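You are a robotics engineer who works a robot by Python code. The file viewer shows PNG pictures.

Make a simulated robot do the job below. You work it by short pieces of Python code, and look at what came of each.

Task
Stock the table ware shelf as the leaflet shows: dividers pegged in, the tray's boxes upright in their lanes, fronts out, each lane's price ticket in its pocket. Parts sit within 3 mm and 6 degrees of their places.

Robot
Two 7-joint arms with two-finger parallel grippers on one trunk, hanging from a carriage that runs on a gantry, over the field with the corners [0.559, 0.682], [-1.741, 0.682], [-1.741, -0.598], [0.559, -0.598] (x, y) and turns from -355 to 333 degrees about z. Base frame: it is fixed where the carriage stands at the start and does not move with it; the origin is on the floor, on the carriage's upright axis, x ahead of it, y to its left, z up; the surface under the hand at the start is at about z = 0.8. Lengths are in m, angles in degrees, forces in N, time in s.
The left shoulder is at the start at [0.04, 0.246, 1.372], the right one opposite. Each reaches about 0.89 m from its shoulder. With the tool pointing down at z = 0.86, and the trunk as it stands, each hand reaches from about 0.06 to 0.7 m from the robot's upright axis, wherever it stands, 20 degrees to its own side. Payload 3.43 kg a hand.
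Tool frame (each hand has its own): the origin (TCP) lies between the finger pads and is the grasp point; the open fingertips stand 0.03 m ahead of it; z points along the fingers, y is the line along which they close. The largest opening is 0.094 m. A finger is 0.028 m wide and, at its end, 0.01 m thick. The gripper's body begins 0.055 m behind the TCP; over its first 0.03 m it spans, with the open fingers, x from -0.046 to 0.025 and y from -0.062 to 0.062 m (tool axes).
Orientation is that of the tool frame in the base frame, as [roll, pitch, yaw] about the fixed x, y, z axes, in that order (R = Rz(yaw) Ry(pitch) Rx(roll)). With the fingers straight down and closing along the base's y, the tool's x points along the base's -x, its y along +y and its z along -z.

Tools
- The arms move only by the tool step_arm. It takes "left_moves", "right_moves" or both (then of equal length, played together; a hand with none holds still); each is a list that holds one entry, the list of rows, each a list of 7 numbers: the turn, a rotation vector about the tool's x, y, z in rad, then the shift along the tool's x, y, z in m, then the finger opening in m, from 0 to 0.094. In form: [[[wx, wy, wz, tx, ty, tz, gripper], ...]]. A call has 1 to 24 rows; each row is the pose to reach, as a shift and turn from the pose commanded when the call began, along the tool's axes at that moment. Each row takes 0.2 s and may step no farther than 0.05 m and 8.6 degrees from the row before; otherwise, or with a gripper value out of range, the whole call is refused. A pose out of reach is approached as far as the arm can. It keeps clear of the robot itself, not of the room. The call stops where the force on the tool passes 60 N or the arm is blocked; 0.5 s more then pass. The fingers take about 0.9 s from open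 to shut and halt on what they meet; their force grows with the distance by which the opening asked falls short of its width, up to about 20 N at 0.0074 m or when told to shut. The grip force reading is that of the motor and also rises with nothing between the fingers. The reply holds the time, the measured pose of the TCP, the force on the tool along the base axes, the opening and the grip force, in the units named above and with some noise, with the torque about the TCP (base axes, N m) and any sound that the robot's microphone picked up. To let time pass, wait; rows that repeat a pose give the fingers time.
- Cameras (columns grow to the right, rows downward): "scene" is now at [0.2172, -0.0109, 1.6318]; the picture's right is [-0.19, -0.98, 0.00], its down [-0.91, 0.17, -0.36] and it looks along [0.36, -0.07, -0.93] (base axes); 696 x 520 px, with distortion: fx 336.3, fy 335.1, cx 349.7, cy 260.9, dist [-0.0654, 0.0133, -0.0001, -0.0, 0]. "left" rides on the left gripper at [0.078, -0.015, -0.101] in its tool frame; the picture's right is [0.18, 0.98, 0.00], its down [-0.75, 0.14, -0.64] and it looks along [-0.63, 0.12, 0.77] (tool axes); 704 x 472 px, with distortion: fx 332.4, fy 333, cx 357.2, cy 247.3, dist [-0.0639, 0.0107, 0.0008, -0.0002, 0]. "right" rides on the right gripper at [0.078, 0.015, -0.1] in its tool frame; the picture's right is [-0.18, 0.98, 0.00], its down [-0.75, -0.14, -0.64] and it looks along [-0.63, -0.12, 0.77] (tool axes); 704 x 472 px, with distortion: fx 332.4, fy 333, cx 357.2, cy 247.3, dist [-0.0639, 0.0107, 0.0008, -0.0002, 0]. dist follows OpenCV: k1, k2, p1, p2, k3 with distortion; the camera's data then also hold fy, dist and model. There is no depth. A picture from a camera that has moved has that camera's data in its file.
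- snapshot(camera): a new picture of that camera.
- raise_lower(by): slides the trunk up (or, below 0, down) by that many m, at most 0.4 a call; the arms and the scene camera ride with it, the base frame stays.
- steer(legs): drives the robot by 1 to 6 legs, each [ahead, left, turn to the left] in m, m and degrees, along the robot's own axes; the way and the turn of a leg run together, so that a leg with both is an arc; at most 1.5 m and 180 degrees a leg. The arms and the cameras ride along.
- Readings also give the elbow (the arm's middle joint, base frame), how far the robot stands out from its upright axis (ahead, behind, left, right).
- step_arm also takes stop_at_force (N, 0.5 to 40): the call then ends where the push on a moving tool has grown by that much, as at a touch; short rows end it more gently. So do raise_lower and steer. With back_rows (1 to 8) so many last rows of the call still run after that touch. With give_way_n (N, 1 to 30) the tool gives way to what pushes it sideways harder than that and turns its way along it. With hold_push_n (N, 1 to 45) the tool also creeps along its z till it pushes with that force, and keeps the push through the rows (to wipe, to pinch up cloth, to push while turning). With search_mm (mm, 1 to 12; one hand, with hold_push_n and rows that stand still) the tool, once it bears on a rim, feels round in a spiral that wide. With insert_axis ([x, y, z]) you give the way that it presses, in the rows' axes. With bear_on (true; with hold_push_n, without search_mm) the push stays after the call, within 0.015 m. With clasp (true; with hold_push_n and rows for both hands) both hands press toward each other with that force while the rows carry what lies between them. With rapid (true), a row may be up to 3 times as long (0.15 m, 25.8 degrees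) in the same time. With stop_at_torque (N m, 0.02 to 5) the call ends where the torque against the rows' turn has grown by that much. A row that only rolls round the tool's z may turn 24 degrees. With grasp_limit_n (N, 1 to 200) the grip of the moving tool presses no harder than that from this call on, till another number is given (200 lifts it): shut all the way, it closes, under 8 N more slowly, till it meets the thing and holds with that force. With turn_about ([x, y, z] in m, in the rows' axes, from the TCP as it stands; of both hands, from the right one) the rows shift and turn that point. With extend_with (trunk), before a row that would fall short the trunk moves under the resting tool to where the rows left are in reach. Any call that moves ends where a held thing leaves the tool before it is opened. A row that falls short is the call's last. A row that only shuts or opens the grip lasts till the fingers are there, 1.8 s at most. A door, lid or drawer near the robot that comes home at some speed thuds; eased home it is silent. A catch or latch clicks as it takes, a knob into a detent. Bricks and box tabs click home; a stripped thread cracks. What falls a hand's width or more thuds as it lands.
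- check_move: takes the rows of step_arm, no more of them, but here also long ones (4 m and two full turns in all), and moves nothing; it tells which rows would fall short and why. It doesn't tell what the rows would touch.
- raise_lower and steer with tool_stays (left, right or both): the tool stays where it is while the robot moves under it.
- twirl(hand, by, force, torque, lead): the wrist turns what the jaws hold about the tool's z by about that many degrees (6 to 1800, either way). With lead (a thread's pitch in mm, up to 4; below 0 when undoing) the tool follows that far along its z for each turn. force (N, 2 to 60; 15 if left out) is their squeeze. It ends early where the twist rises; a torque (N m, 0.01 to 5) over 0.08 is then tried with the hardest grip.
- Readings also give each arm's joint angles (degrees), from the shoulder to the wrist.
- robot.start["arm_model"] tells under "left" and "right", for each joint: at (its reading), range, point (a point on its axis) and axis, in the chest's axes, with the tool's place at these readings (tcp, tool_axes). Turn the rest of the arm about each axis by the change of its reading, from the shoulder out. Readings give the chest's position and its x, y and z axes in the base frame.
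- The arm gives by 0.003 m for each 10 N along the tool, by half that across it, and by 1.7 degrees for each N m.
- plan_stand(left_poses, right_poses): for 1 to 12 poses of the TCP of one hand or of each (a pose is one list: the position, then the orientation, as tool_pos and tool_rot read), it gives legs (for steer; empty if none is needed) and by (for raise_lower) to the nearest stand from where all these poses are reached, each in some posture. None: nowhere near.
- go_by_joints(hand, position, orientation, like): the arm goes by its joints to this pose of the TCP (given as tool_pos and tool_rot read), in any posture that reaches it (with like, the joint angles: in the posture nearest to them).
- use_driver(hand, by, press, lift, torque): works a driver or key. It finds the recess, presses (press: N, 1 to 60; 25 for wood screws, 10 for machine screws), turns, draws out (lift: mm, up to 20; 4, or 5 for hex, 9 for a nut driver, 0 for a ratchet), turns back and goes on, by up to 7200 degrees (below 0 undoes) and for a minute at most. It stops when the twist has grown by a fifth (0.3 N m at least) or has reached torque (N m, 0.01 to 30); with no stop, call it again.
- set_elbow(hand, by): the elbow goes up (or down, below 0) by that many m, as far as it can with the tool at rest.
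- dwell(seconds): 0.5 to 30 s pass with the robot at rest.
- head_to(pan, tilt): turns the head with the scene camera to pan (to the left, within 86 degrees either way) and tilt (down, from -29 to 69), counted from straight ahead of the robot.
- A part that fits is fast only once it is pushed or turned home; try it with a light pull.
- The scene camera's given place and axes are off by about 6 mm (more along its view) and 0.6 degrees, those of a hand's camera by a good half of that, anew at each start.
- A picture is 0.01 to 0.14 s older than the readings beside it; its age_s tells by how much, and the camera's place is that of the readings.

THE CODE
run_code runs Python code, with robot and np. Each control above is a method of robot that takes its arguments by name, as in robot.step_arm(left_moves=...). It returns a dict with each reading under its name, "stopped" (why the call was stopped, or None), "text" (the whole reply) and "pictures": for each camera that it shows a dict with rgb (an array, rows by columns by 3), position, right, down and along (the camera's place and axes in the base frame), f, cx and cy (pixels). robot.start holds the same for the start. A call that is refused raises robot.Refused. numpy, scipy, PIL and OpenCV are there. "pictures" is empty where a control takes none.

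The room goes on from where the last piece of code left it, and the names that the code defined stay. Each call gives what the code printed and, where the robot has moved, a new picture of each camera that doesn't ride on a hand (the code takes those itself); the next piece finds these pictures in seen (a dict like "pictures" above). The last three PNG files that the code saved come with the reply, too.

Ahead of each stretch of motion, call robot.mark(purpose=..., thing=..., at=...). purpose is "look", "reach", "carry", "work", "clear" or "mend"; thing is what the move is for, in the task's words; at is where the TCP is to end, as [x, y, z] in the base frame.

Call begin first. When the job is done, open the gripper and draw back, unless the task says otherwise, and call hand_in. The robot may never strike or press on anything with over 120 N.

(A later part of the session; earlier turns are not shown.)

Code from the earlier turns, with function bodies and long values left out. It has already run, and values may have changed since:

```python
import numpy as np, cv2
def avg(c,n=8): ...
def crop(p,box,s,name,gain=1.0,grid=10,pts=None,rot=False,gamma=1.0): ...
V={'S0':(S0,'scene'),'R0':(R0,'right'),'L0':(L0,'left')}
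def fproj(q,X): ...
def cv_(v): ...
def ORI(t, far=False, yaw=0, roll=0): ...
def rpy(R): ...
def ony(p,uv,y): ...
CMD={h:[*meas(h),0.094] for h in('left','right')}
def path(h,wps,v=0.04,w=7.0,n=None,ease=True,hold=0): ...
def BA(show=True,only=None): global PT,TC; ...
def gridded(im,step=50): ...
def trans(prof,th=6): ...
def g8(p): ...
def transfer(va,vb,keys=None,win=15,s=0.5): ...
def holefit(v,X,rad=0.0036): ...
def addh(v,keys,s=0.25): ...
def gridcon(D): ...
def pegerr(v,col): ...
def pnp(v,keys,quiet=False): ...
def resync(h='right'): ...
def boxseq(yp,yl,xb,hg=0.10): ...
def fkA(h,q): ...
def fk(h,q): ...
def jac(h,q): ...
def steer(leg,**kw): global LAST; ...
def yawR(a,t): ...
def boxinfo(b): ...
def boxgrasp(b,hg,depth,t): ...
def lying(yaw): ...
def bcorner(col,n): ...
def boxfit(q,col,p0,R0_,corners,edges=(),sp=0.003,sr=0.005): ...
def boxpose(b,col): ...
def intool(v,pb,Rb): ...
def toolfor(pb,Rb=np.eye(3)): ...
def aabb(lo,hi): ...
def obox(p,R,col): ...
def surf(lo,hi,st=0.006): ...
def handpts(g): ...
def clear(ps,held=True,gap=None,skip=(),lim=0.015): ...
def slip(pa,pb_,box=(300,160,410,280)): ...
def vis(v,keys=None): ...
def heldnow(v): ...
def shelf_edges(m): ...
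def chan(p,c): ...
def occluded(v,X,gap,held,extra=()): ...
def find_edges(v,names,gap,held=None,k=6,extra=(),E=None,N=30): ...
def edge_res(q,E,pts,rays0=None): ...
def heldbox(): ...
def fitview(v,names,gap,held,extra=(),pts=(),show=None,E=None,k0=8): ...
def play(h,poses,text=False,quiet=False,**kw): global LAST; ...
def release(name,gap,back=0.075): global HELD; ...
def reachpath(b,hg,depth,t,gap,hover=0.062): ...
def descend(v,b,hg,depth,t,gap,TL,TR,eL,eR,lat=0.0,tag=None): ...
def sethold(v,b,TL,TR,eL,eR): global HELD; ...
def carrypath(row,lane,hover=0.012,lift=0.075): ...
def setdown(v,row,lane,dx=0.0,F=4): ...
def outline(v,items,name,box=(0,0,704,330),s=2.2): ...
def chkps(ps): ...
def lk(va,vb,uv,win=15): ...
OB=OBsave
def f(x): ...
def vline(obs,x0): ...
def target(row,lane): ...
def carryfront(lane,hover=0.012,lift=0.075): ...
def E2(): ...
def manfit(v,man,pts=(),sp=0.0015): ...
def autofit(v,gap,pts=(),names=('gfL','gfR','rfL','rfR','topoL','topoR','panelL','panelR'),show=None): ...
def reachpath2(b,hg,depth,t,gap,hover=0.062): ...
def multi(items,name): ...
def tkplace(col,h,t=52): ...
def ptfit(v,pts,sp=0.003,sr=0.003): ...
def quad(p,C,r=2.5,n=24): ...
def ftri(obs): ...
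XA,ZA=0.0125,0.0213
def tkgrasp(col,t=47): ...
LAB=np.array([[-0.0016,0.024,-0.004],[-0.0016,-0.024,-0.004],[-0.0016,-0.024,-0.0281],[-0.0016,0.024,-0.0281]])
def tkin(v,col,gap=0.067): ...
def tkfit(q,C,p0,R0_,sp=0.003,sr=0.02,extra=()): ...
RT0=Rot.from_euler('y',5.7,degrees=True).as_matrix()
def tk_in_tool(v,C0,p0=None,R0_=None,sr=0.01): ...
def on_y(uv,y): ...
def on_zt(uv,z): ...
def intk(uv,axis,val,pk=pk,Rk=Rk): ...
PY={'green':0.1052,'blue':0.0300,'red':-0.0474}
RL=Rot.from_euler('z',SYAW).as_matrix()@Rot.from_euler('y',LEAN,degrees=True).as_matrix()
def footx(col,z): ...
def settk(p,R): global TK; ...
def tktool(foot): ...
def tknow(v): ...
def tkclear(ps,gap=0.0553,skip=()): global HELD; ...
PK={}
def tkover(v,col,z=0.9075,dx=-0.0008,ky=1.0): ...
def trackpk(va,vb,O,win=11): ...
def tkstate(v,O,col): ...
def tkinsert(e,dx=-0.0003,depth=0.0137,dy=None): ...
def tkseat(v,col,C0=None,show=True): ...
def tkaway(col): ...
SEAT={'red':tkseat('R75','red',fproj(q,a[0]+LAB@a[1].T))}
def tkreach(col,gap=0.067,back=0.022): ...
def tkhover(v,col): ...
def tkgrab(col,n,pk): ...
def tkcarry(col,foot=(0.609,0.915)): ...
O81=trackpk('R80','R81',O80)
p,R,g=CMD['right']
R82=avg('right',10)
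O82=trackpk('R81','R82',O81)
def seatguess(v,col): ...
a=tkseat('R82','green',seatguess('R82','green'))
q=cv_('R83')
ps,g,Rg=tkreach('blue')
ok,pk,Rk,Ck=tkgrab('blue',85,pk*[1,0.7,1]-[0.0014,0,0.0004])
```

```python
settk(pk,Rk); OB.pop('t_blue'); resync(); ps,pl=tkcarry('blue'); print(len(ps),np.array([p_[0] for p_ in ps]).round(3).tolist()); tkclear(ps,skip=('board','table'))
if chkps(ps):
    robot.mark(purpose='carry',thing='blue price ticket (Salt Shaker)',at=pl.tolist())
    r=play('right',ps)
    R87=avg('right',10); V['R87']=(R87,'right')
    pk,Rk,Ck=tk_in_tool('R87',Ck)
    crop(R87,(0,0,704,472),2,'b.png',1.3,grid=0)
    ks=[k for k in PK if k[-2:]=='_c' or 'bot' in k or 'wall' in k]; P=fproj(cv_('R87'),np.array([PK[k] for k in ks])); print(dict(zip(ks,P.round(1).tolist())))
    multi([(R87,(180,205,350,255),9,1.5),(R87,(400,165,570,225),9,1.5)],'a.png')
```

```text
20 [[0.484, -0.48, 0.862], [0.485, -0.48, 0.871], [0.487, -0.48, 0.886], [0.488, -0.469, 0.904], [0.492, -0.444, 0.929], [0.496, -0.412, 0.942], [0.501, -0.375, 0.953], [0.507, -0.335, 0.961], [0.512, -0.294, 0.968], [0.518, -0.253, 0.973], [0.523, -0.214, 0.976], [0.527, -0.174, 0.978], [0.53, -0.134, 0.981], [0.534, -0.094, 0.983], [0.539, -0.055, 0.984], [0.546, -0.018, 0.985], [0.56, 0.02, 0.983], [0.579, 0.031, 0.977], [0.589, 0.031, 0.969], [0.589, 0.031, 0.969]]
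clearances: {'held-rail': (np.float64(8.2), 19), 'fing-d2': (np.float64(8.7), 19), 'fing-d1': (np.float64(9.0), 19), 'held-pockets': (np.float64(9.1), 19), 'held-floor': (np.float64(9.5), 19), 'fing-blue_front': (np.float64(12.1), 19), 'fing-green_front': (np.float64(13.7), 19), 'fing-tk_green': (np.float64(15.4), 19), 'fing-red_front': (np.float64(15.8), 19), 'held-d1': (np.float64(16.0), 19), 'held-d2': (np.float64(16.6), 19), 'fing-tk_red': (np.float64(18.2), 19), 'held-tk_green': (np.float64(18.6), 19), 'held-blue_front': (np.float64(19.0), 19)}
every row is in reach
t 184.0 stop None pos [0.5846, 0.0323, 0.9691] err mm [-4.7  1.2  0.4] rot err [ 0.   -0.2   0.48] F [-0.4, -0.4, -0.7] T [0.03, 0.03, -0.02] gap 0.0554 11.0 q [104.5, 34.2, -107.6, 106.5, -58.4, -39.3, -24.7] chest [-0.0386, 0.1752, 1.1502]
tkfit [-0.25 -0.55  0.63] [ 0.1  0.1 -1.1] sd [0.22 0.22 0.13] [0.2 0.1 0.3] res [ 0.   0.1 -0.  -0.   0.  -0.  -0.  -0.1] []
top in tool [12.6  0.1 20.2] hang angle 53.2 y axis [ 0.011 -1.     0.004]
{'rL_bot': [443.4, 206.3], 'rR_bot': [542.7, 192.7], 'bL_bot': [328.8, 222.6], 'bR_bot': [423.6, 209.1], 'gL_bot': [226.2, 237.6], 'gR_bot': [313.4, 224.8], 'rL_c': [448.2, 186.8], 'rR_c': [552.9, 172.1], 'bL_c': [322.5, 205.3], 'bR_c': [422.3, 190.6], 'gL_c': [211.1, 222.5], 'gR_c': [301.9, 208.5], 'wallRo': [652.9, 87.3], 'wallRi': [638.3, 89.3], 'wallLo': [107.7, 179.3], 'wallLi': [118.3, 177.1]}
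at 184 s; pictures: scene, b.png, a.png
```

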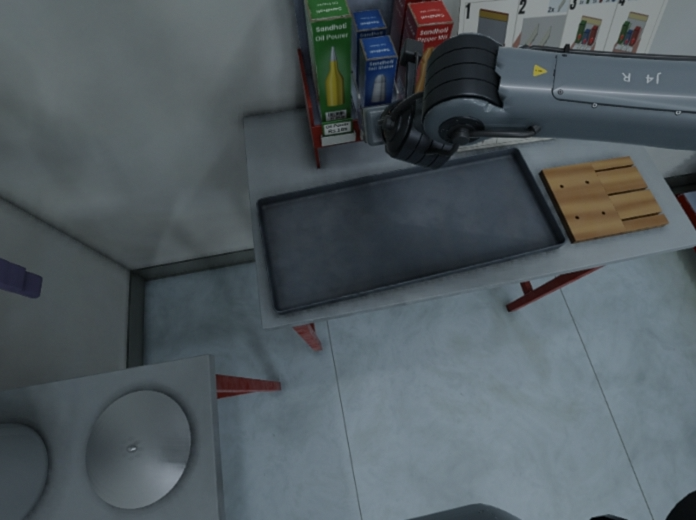

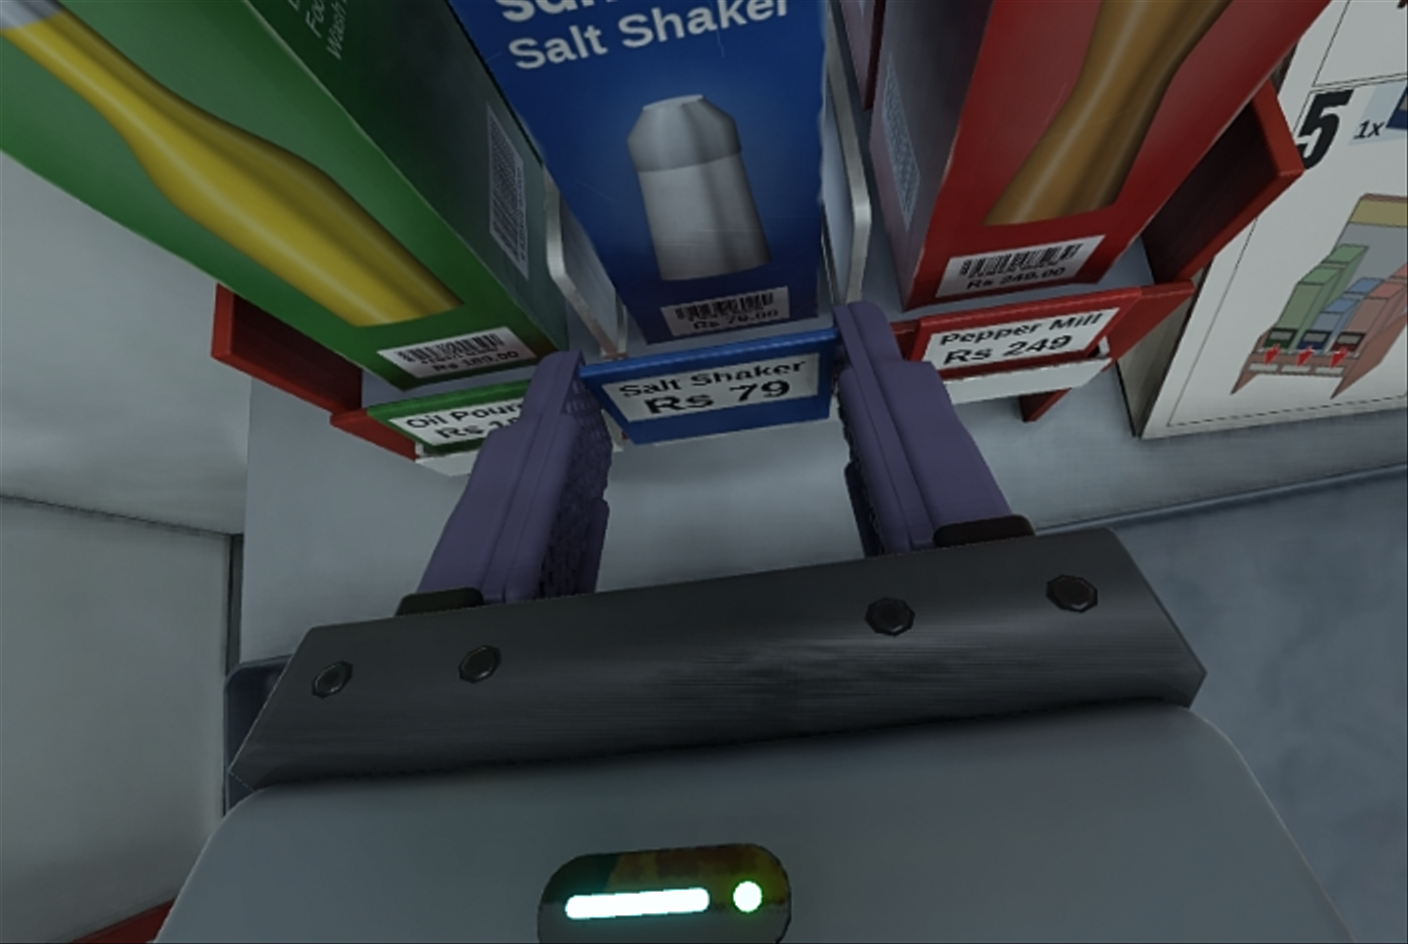

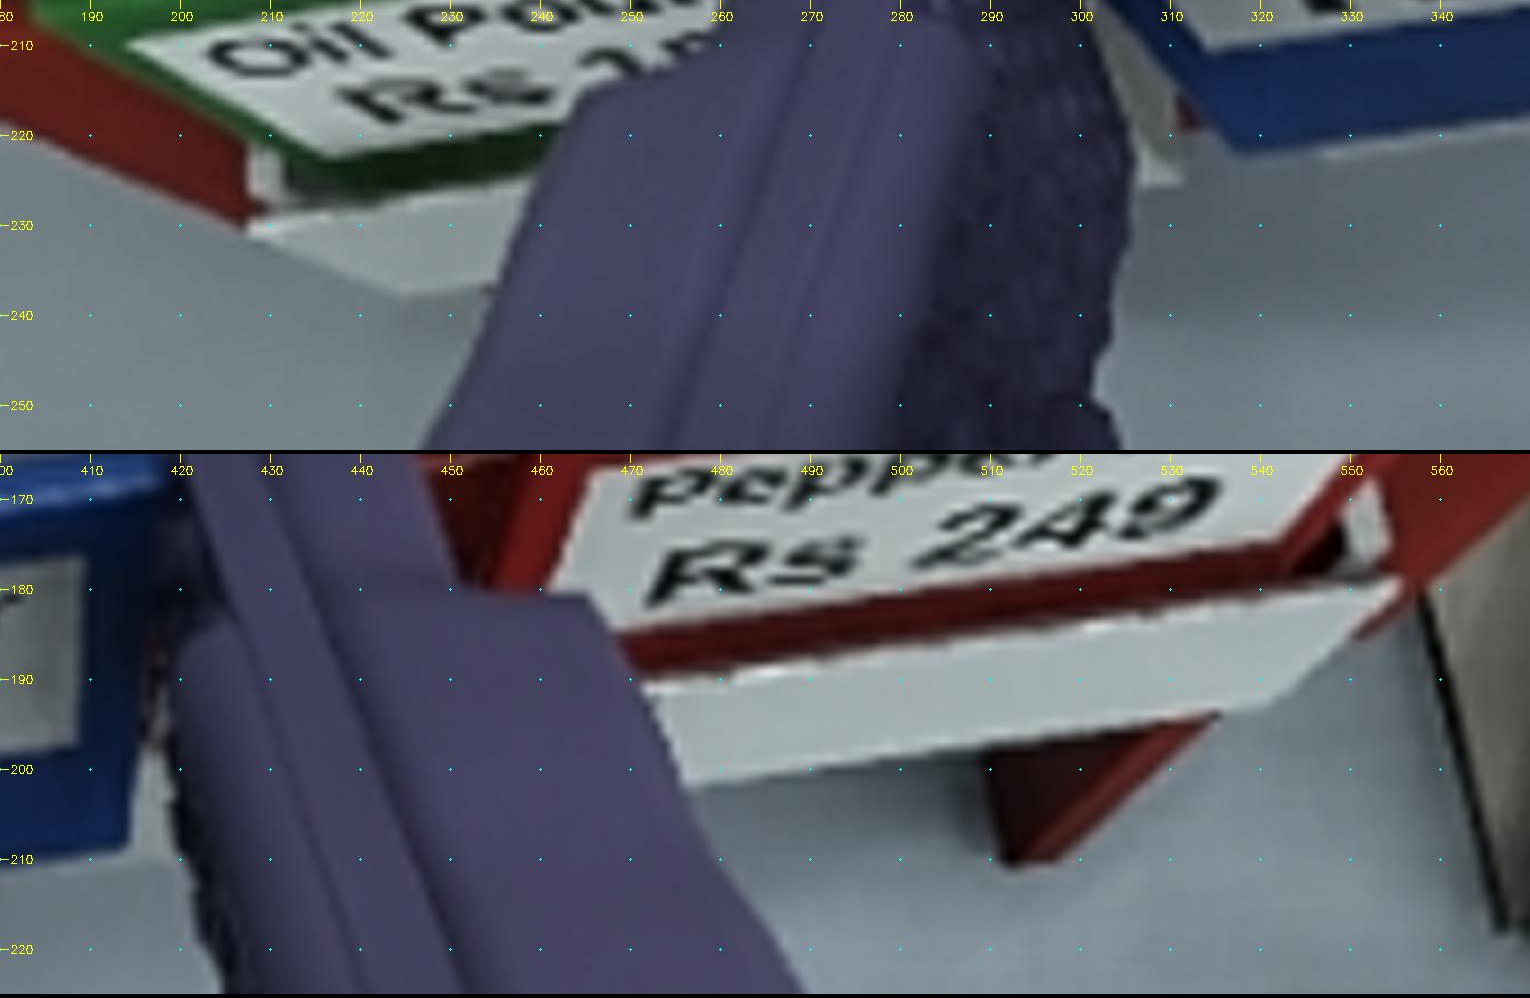

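```python
O87={'gL_lip':((207.2,230.5),0.6),'gL_bot':((224.7,238),0.7),'gR_bot':((311.3,225.5),0.7),'bL_bot':((327.3,222.8),0.8),'rR_lip':((555.8,179),0.7),'rR_bot':((541,192.8),0.7),'rR_c':((551.5,172.2),0.7),'wallRo':((651.5,85),1.3),'wallLo':((105.5,178),1.3)}
e=tkstate('R87',O87,'blue')
r=tkover('R87','blue',z=0.9078,dx=-0.0012,ky=0.55)
R88=avg('right',10); V['R88']=(R88,'right')
pk,Rk,Ck=tk_in_tool('R88',Ck)
O87.pop('bL_bot'); O87.pop('gR_bot'); O88=trackpk('R87','R88',O87); print(list(O88)); e=tkstate('R88',O88,'blue')
crop(R88,(290,180,450,250),9,'a.png',1.8,pts=fproj(cv_('R88'),np.array([PK[k] for k in('bL_lip','bL_bot','bR_lip','bR_bot','bL_fi','bR_fi')])))
```

```text
ptfit R87 [ 0.05 -0.    0.03] [-0.1 -1.1 -0.7] sd [0.5 0.5 0.4] res [ 0.3 -0.1 -0.5 -0.4  0.5 -0.8 -0.4 -0.1 -0.1  0.9  0.5 -0.4  0.  -0.4
 -0.2  1.1 -0.6  1. ]
foot [0.6053 0.0328 0.9146] err [-14.2   2.8  10.6] [-0.01  1.72  0.38]
move [12.8 -1.6 -6.8]
t 185.2 stop None pos [0.5983, 0.0293, 0.9606] err mm [ 0.9 -1.4 -1.7] rot err [ 0.   -0.2   0.58] F [0.6, -0.7, 0.2] T [0.04, -0.01, 0.0] gap 0.0554 10.8 q [103.3, 33.9, -108.2, 103.5, -55.3, -39.0, -28.1] chest [-0.0386, 0.1751, 1.1502]
tkfit [-0.41 -0.57  0.54] [ 0.   0.1 -1.1] sd [0.22 0.22 0.13] [0.2 0.1 0.3] res [-0.   0.1  0.  -0.1 -0.1  0.   0.  -0.1] []
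top in tool [12.5  0.1 20.2] hang angle 53.3 y axis [ 0.009 -1.     0.007]
['gL_lip', 'gL_bot', 'rR_lip', 'rR_bot', 'rR_c', 'wallLo']
ptfit R88 [ 0.02  0.   -0.02] [-1.  -0.8  0.4] sd [0.5 0.6 0.4] res [ 0.8  0.5 -2.9 -1.9  1.1  0.7 -1.1  0.1  0.  -1.3  0.1  1. ]
foot [0.619  0.0304 0.9064] err [-0.2  0.4  2.4] [0.05 1.71 0.47]
at 185 s; pictures: scene, a.png
```

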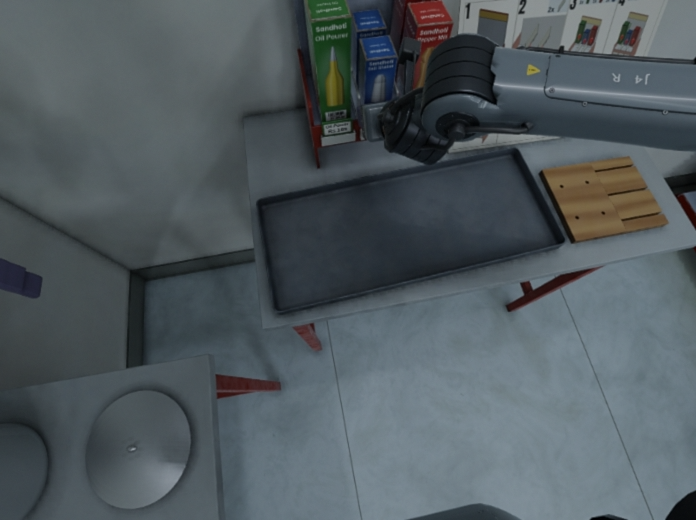

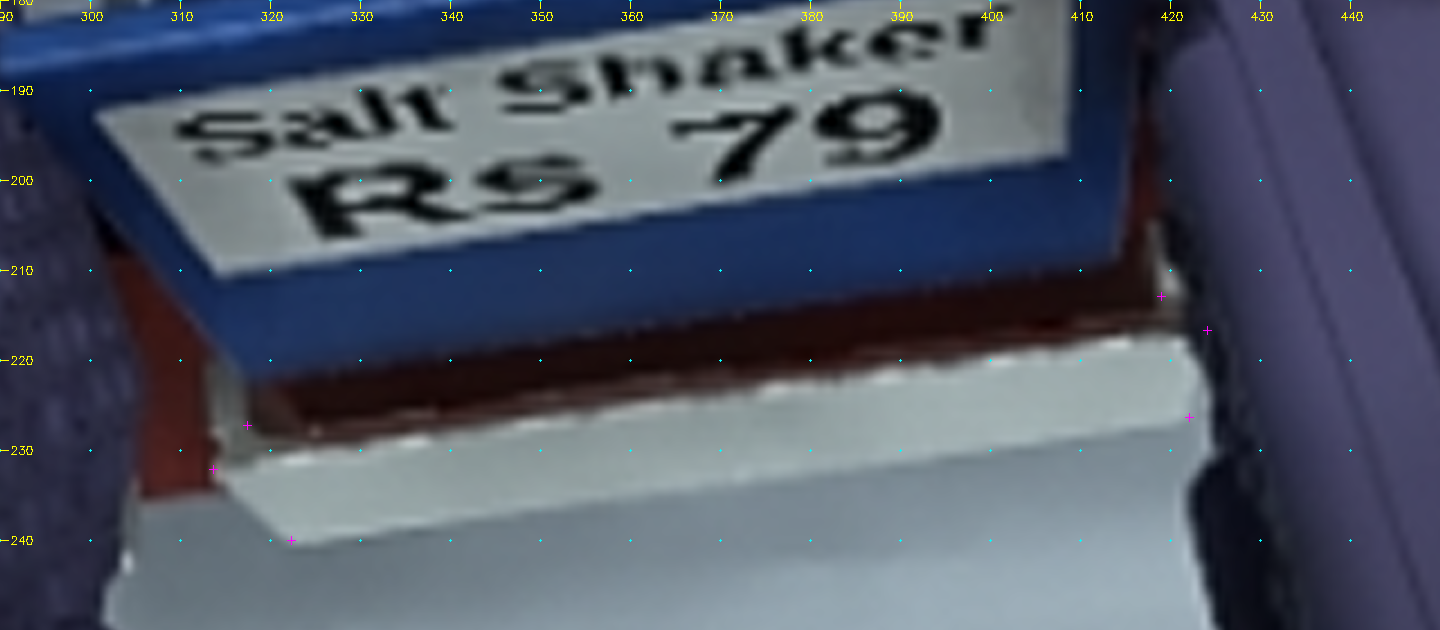

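```python
O88.pop('gL_bot'); O88['bL_bot']=((322,240.7),0.6); O88['bL_lip']=((313.4,232.4),0.6)
e=tkstate('R88',O88,'blue')
r=tkinsert(e,dx=-0.0006,depth=0.012,dy=-0.0008)
R89=avg('right',10); V['R89']=(R89,'right')
pk,Rk,Ck=tk_in_tool('R89',Ck)
O88.pop('bL_lip'); O89=trackpk('R88','R89',O88); print(list(O89)); e=tkstate('R89',O89,'blue')
crop(R89,(240,130,480,270),6,'b.png',1.8,pts=[u for u,_ in O89.values()])
```

```text
ptfit R88 [ 0.02  0.   -0.04] [-1.  -0.9  0.2] sd [0.4 0.5 0.4] res [ 0.2  0.6  1.   0.9 -1.2  0.3 -0.1 -1.1 -0.3  1.   0.1 -1.1 -0.  -0.4]
foot [0.6191 0.0302 0.9062] err [-0.1  0.2  2.2] [0.05 1.71 0.49]
move [ -1.   -0.8 -14.2]
t 186.6 stop None pos [0.5963, 0.0288, 0.947] err mm [-1.   0.3  0.6] rot err [-0.06 -0.2   0.51] F [-0.4, -0.4, -0.1] T [0.01, -0.02, -0.01] gap 0.0554 11.1 q [102.1, 34.1, -109.0, 103.6, -53.6, -40.2, -28.9] chest [-0.0386, 0.1751, 1.1502]
tkfit [-0.34 -0.59  0.57] [ 0.   0.1 -1. ] sd [0.22 0.22 0.13] [0.2 0.1 0.3] res [ 0.   0.1  0.  -0.  -0.   0.  -0.  -0.1] []
top in tool [12.5  0.1 20.3] hang angle 53.3 y axis [ 0.01  -1.     0.006]
['gL_lip', 'rR_lip', 'rR_bot', 'rR_c', 'wallLo', 'bL_bot']
ptfit R89 [ 0.03  0.01 -0.04] [ 0.1 -2.7  0.9] sd [0.4 0.5 0.3] res [ 0.1  0.4  0.7  1.2 -0.8 -0.2 -0.  -0.8 -0.3  0.6  0.2 -1.3]
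foot [0.6179 0.0294 0.8929] err [ -0.9  -0.6 -11.1] [-0.05  1.67  0.56]
at 187 s; pictures: scene, b.png
```

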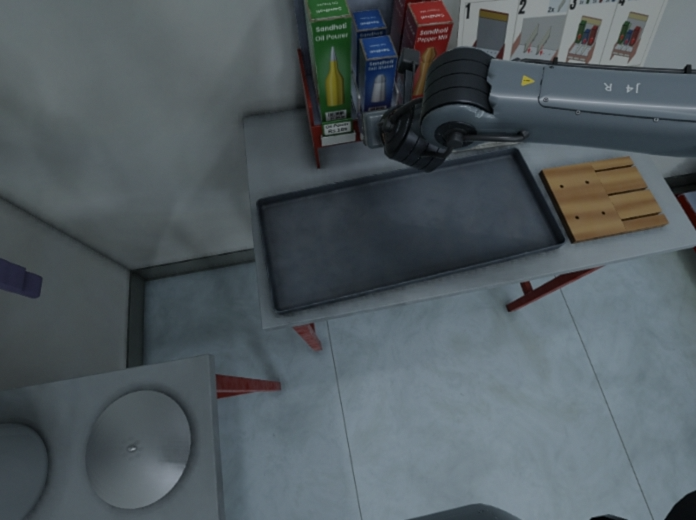

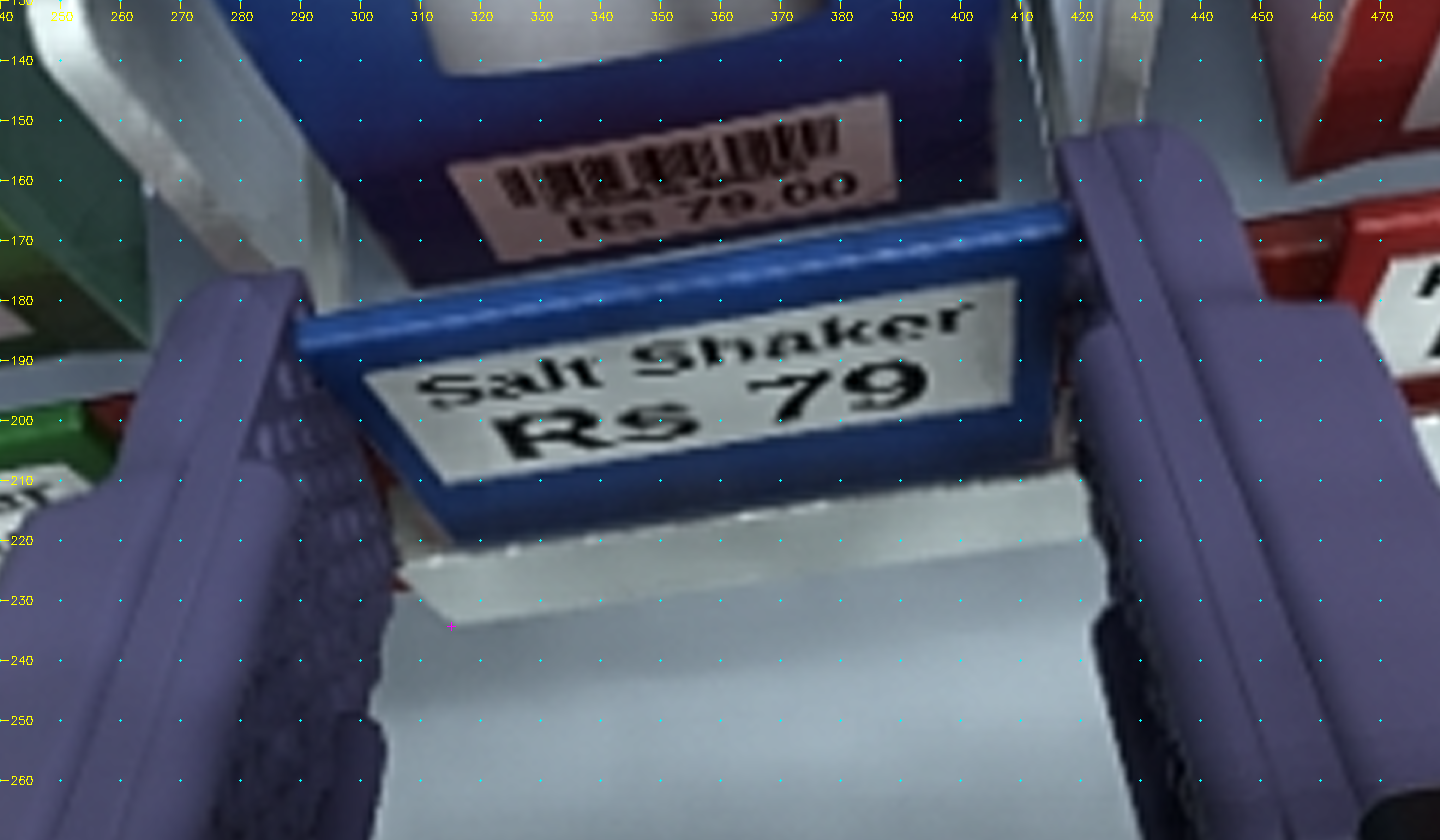

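```python
resync(); p,R,g=CMD['right']
robot.mark(purpose='clear',thing='blue price ticket (Salt Shaker)',at=(p+[-0.08,0,0.05]).tolist())
r=play('right',[(p,R,0.0595)])
R90=avg('right',10); V['R90']=(R90,'right')
O90=trackpk('R89','R90',O89); ptfit('R90',[(PK[k],uv,s_) for k,(uv,s_) in O90.items()],sr=0.002)
a=tkseat('R90','blue',seatguess('R90','blue'))
crop(R90,(240,130,480,270),6,'a.png',1.7,pts=a[2])
```

```text
t 188.3 stop None pos [0.5963, 0.0286, 0.9468] err mm [ 0.  -0.2 -0.2] rot err [-0.06 -0.2   0.51] F [-0.2, 0.5, 0.5] T [0.0, -0.02, 0.01] gap 0.0593 0.0 q [102.0, 34.1, -109.0, 103.6, -53.6, -40.2, -29.0] chest [-0.0386, 0.1751, 1.1502]
ptfit R90 [ 0.03  0.02 -0.04] [-0.  -2.6  1. ] sd [0.4 0.5 0.3] res [ 0.3  0.4  0.7  1.1 -0.5 -0.1 -0.1 -0.7 -0.2  0.5 -0.1 -1.3]
tkfit [-0.02  0.18  0.03] [-0.3  0.8 -1.2] sd [0.24 0.25 0.16] [0.2 0.1 0.3] res [-0.  -0.1  0.   0.1 -0.  -0.1  0.   0.1] []
blue top [0.62   0.0308 0.9358] foot [0.618  0.0308 0.8838] rpy [-0.   2.2 -0.1]
at 188 s; pictures: scene, a.png
```

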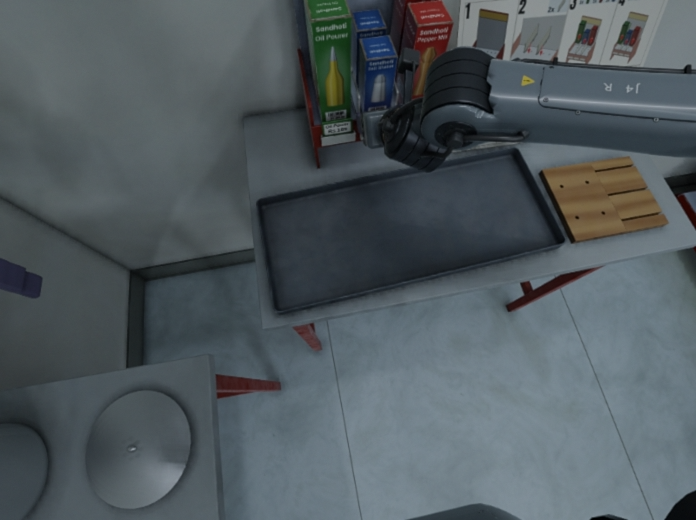

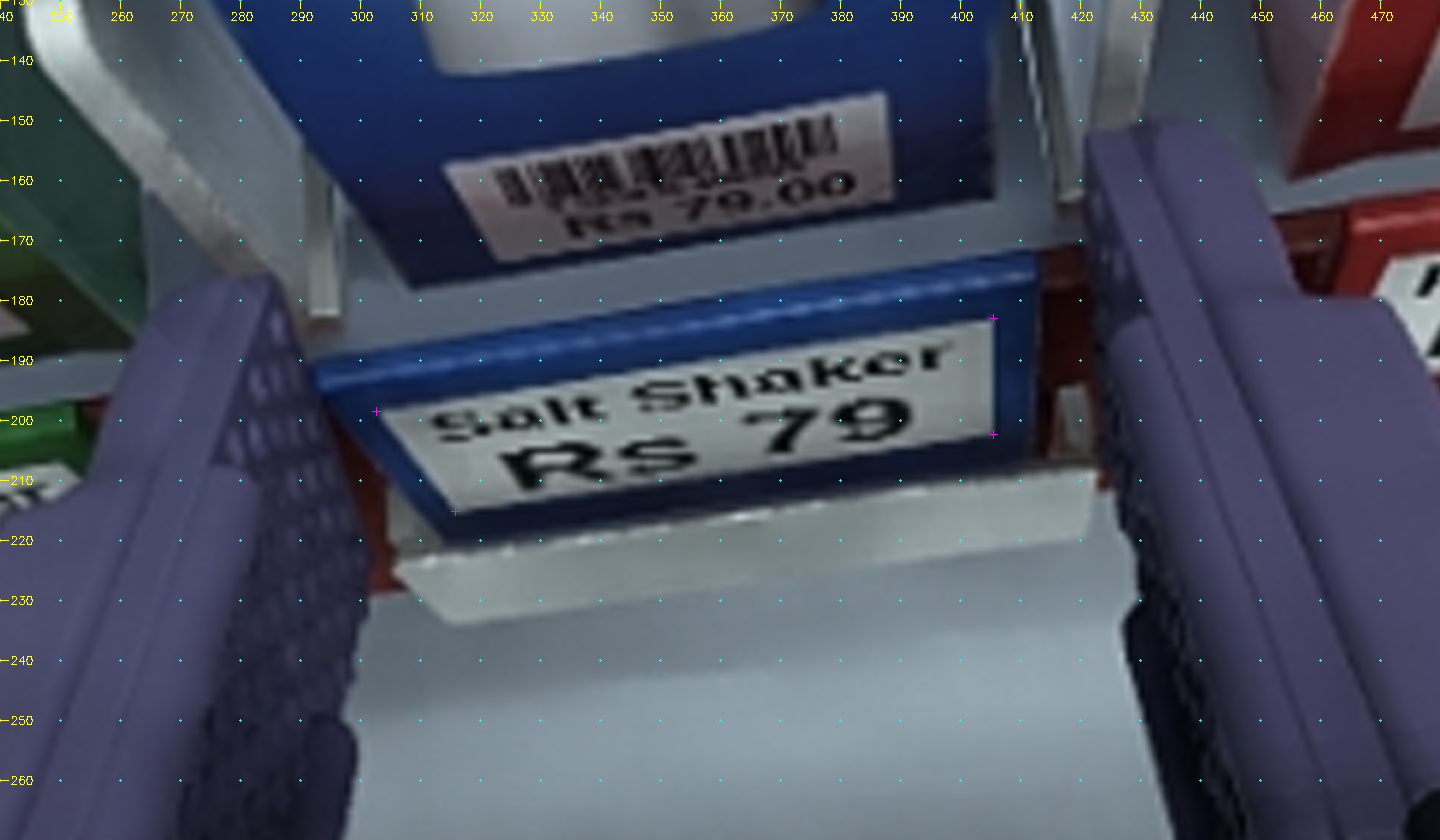

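```python
resync(); p,R,g=CMD['right']; fin=np.array([0.465,-0.01,1.12]); Rf=ORI(72,1)
robot.mark(purpose='clear',thing='blue price ticket (Salt Shaker)',at=fin.tolist())
pre=[(p+[-0.001,0,0.005],R,g),(p+[-0.005,0,0.014],R,g),(p+[-0.018,0,0.024],R,g)]
sv=CMD['right']; CMD['right']=list(pre[-1]); ps=pre+path('right',[(p+[-0.05,-0.004,0.055],R,0.08),(fin,Rf,0.094)],v=0.04); CMD['right']=sv
OB['tk_blue']=(np.array([0.6195,PY['blue'],0.909]),np.eye(3),np.array([0.0025,0.028,0.026]))
clear(ps,held=False,lim=0.02)
if chkps(ps):
    r=play('right',ps)
    R91=avg('right',14); V['R91']=(R91,'right'); S91=avg('scene',12); V['S91']=(S91,'scene')
    crop(R91,(100,0,560,310),3.3,'a.png',1.3,grid=0)
    crop(S91,(280,0,480,180),7,'b.png',1.3,grid=0)
```

```text
clearances: {'fing-tk_blue': (np.float64(0.3), 1), 'fing-d2': (np.float64(2.3), 1), 'fing-d1': (np.float64(3.1), 1), 'fing-rail': (np.float64(3.7), 1), 'fing-blue_front': (np.float64(6.2), 1), 'fing-tk_red': (np.float64(8.2), 1), 'fing-red_front': (np.float64(8.4), 1), 'fing-tk_green': (np.float64(8.9), 1), 'fing-floor': (np.float64(9.2), 1), 'fing-green_front': (np.float64(10.0), 1), 'fing-pockets': (np.float64(15.0), 1)}
every row is in reach
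t 190.8 stop None pos [0.4663, -0.007, 1.1201] err mm [1.3 3.  0.1] rot err [0.  0.  0.6] F [0.0, -0.2, -0.1] T [-0.02, -0.01, -0.02] gap 0.0933 0.0 q [135.6, 39.9, -117.9, 139.6, -74.0, -47.1, 7.5] chest [-0.0406, 0.1746, 1.1528]
at 191 s; pictures: scene, a.png, b.png
```

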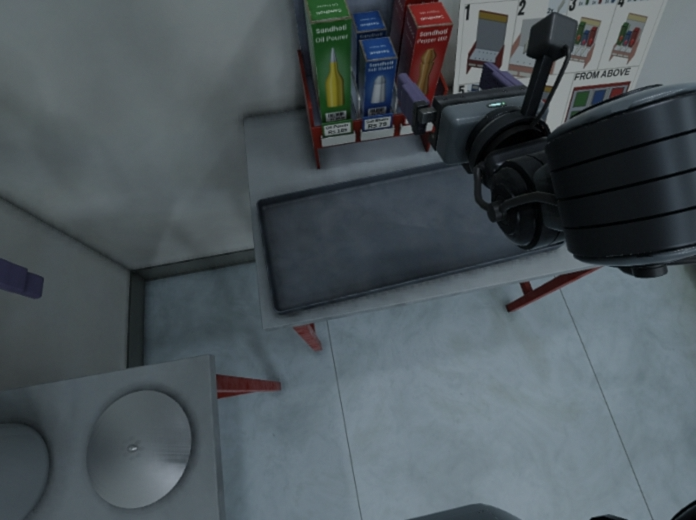

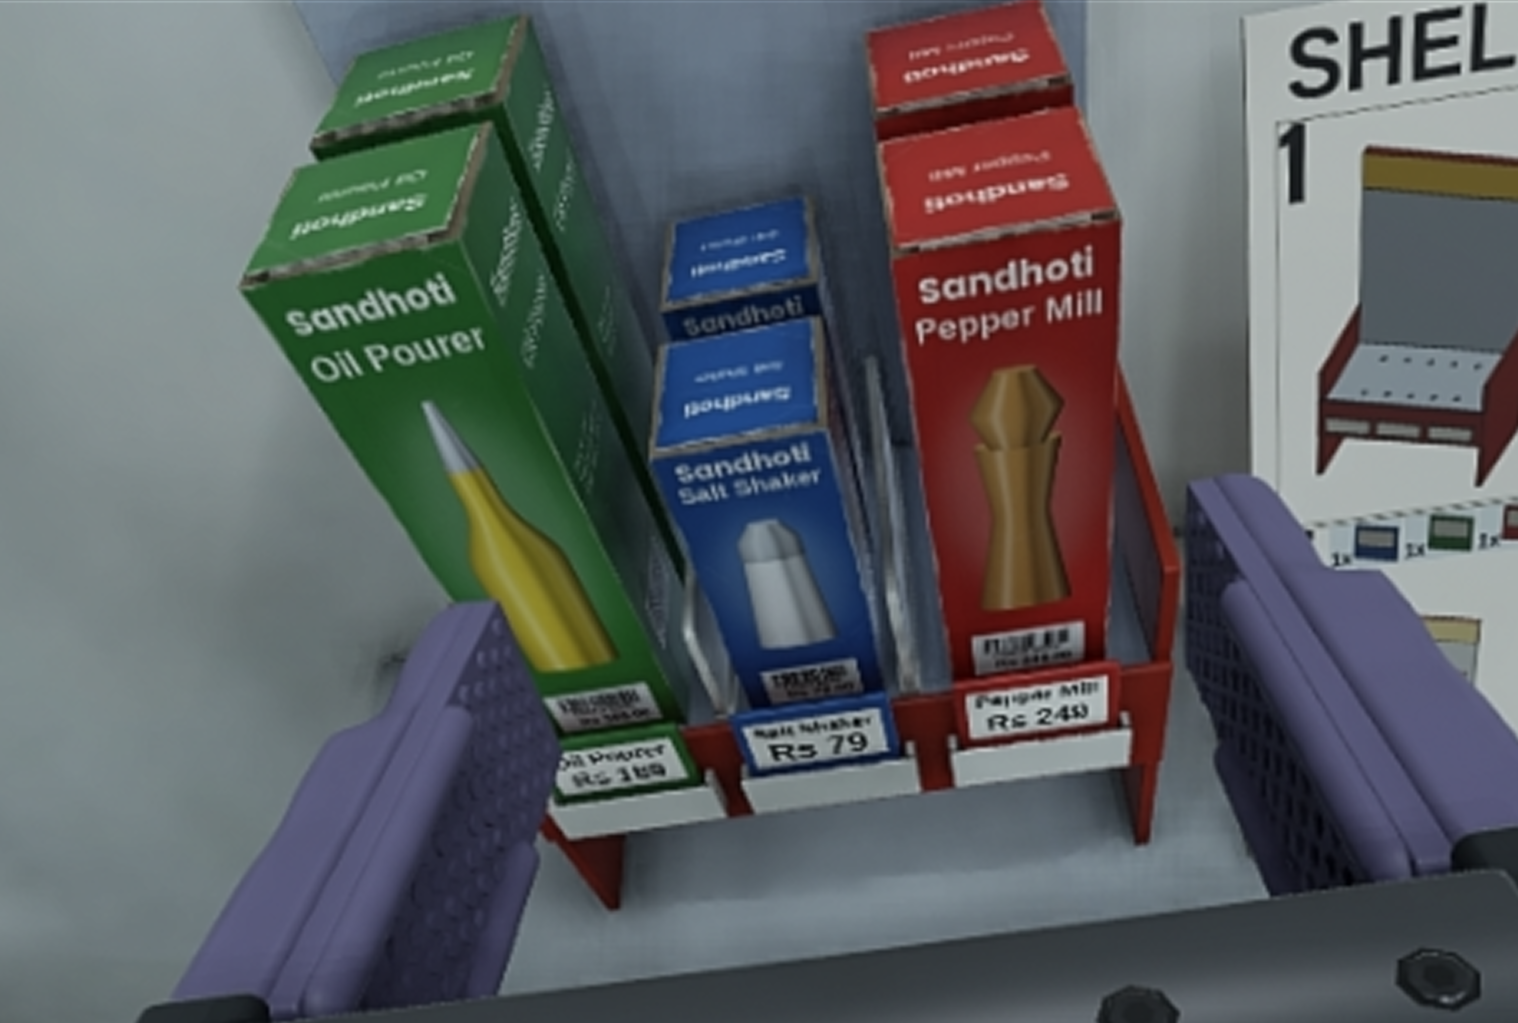

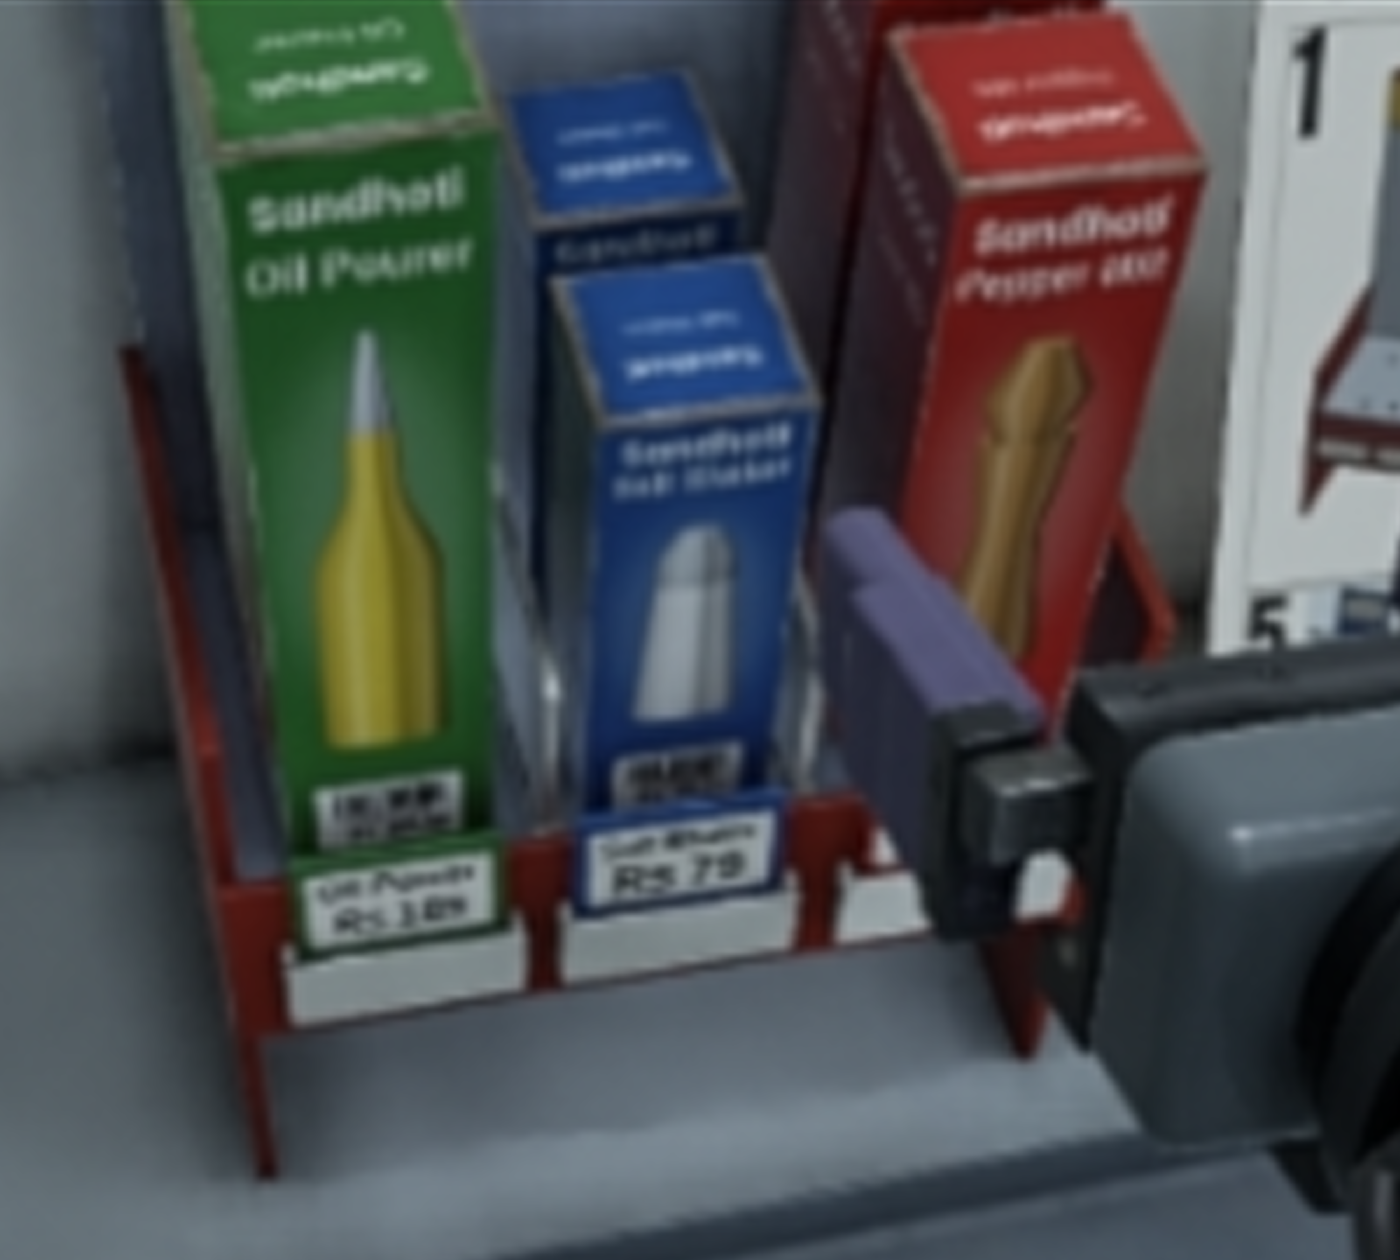

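```python
PK['footR']=PT['footR']; PK['footL']=PT['footL']
ks=['rL_bot','rR_bot','bL_bot','bR_bot','gL_bot','gR_bot','rL_c','rR_c','bR_c','gR_c','wallRo','wallRi','footR','footL']
P=fproj(cv_('R91'),np.array([PK[k] for k in ks])); print(dict(zip(ks,P.round(1).tolist())))
crop(R91,(255,160,470,285),7,'a.png',1.4,pts=P)
BC={}
for row in('back','front'):
    for c in('green','blue','red'):
        for n in('fTL','fTR','bTL','bTR'): BC[(row,c,n)]=target(row,c)+bcorner(c,n)
P2=fproj(cv_('R91'),np.array(list(BC.values())))
crop(R91,(165,0,365,150),7.5,'b.png',1.5,pts=P2)
crop(R91,(340,0,460,90),9,'c.png',1.5,pts=P2)
print({k:p_.round(1).tolist() for k,p_ in zip(BC,P2)})
```

```text
{'rL_bot': [391.6, 238.9], 'rR_bot': [444.2, 232.0], 'bL_bot': [330.6, 246.8], 'bR_bot': [381.2, 240.2], 'gL_bot': [274.1, 254.3], 'gR_bot': [322.3, 247.9], 'rL_c': [390.8, 225.4], 'rR_c': [443.2, 218.3], 'bR_c': [377.9, 227.1], 'gR_c': [316.9, 235.4], 'wallRo': [460.0, 173.2], 'wallRi': [454.1, 174.0], 'footR': [447.6, 256.5], 'footL': [287.8, 275.8]}
{('back', 'green', 'fTL'): [195.5, 43.7], ('back', 'green', 'fTR'): [253.9, 29.6], ('back', 'green', 'bTL'): [208.7, 16.5], ('back', 'green', 'bTR'): [261.7, 3.4], ('back', 'blue', 'fTL'): [302.3, 94.8], ('back', 'blue', 'fTR'): [350.1, 85.7], ('back', 'blue', 'bTL'): [304.5, 68.7], ('back', 'blue', 'bTR'): [348.5, 60.0], ('back', 'red', 'fTL'): [367.2, 36.1], ('back', 'red', 'fTR'): [427.9, 24.7], ('back', 'red', 'bTL'): [363.6, 9.7], ('back', 'red', 'bTR'): [418.1, -1.0], ('front', 'green', 'fTL'): [174.4, 88.1], ('front', 'green', 'fTR'): [241.2, 72.8], ('front', 'green', 'bTL'): [191.6, 51.9], ('front', 'green', 'bTR'): [251.5, 37.5], ('front', 'blue', 'fTL'): [298.6, 139.4], ('front', 'blue', 'fTR'): [352.7, 130.0], ('front', 'blue', 'bTL'): [301.3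, 106.1], ('front', 'blue', 'bTR'): [350.7, 96.9], ('front', 'red', 'fTL'): [372.9, 79.0], ('front', 'red', 'fTR'): [443.7, 66.6], ('front', 'red', 'bTL'): [368.2, 43.7], ('front', 'red', 'bTR'): [430.8, 32.1]}
at 191 s; pictures: a.png, b.png, c.png
```

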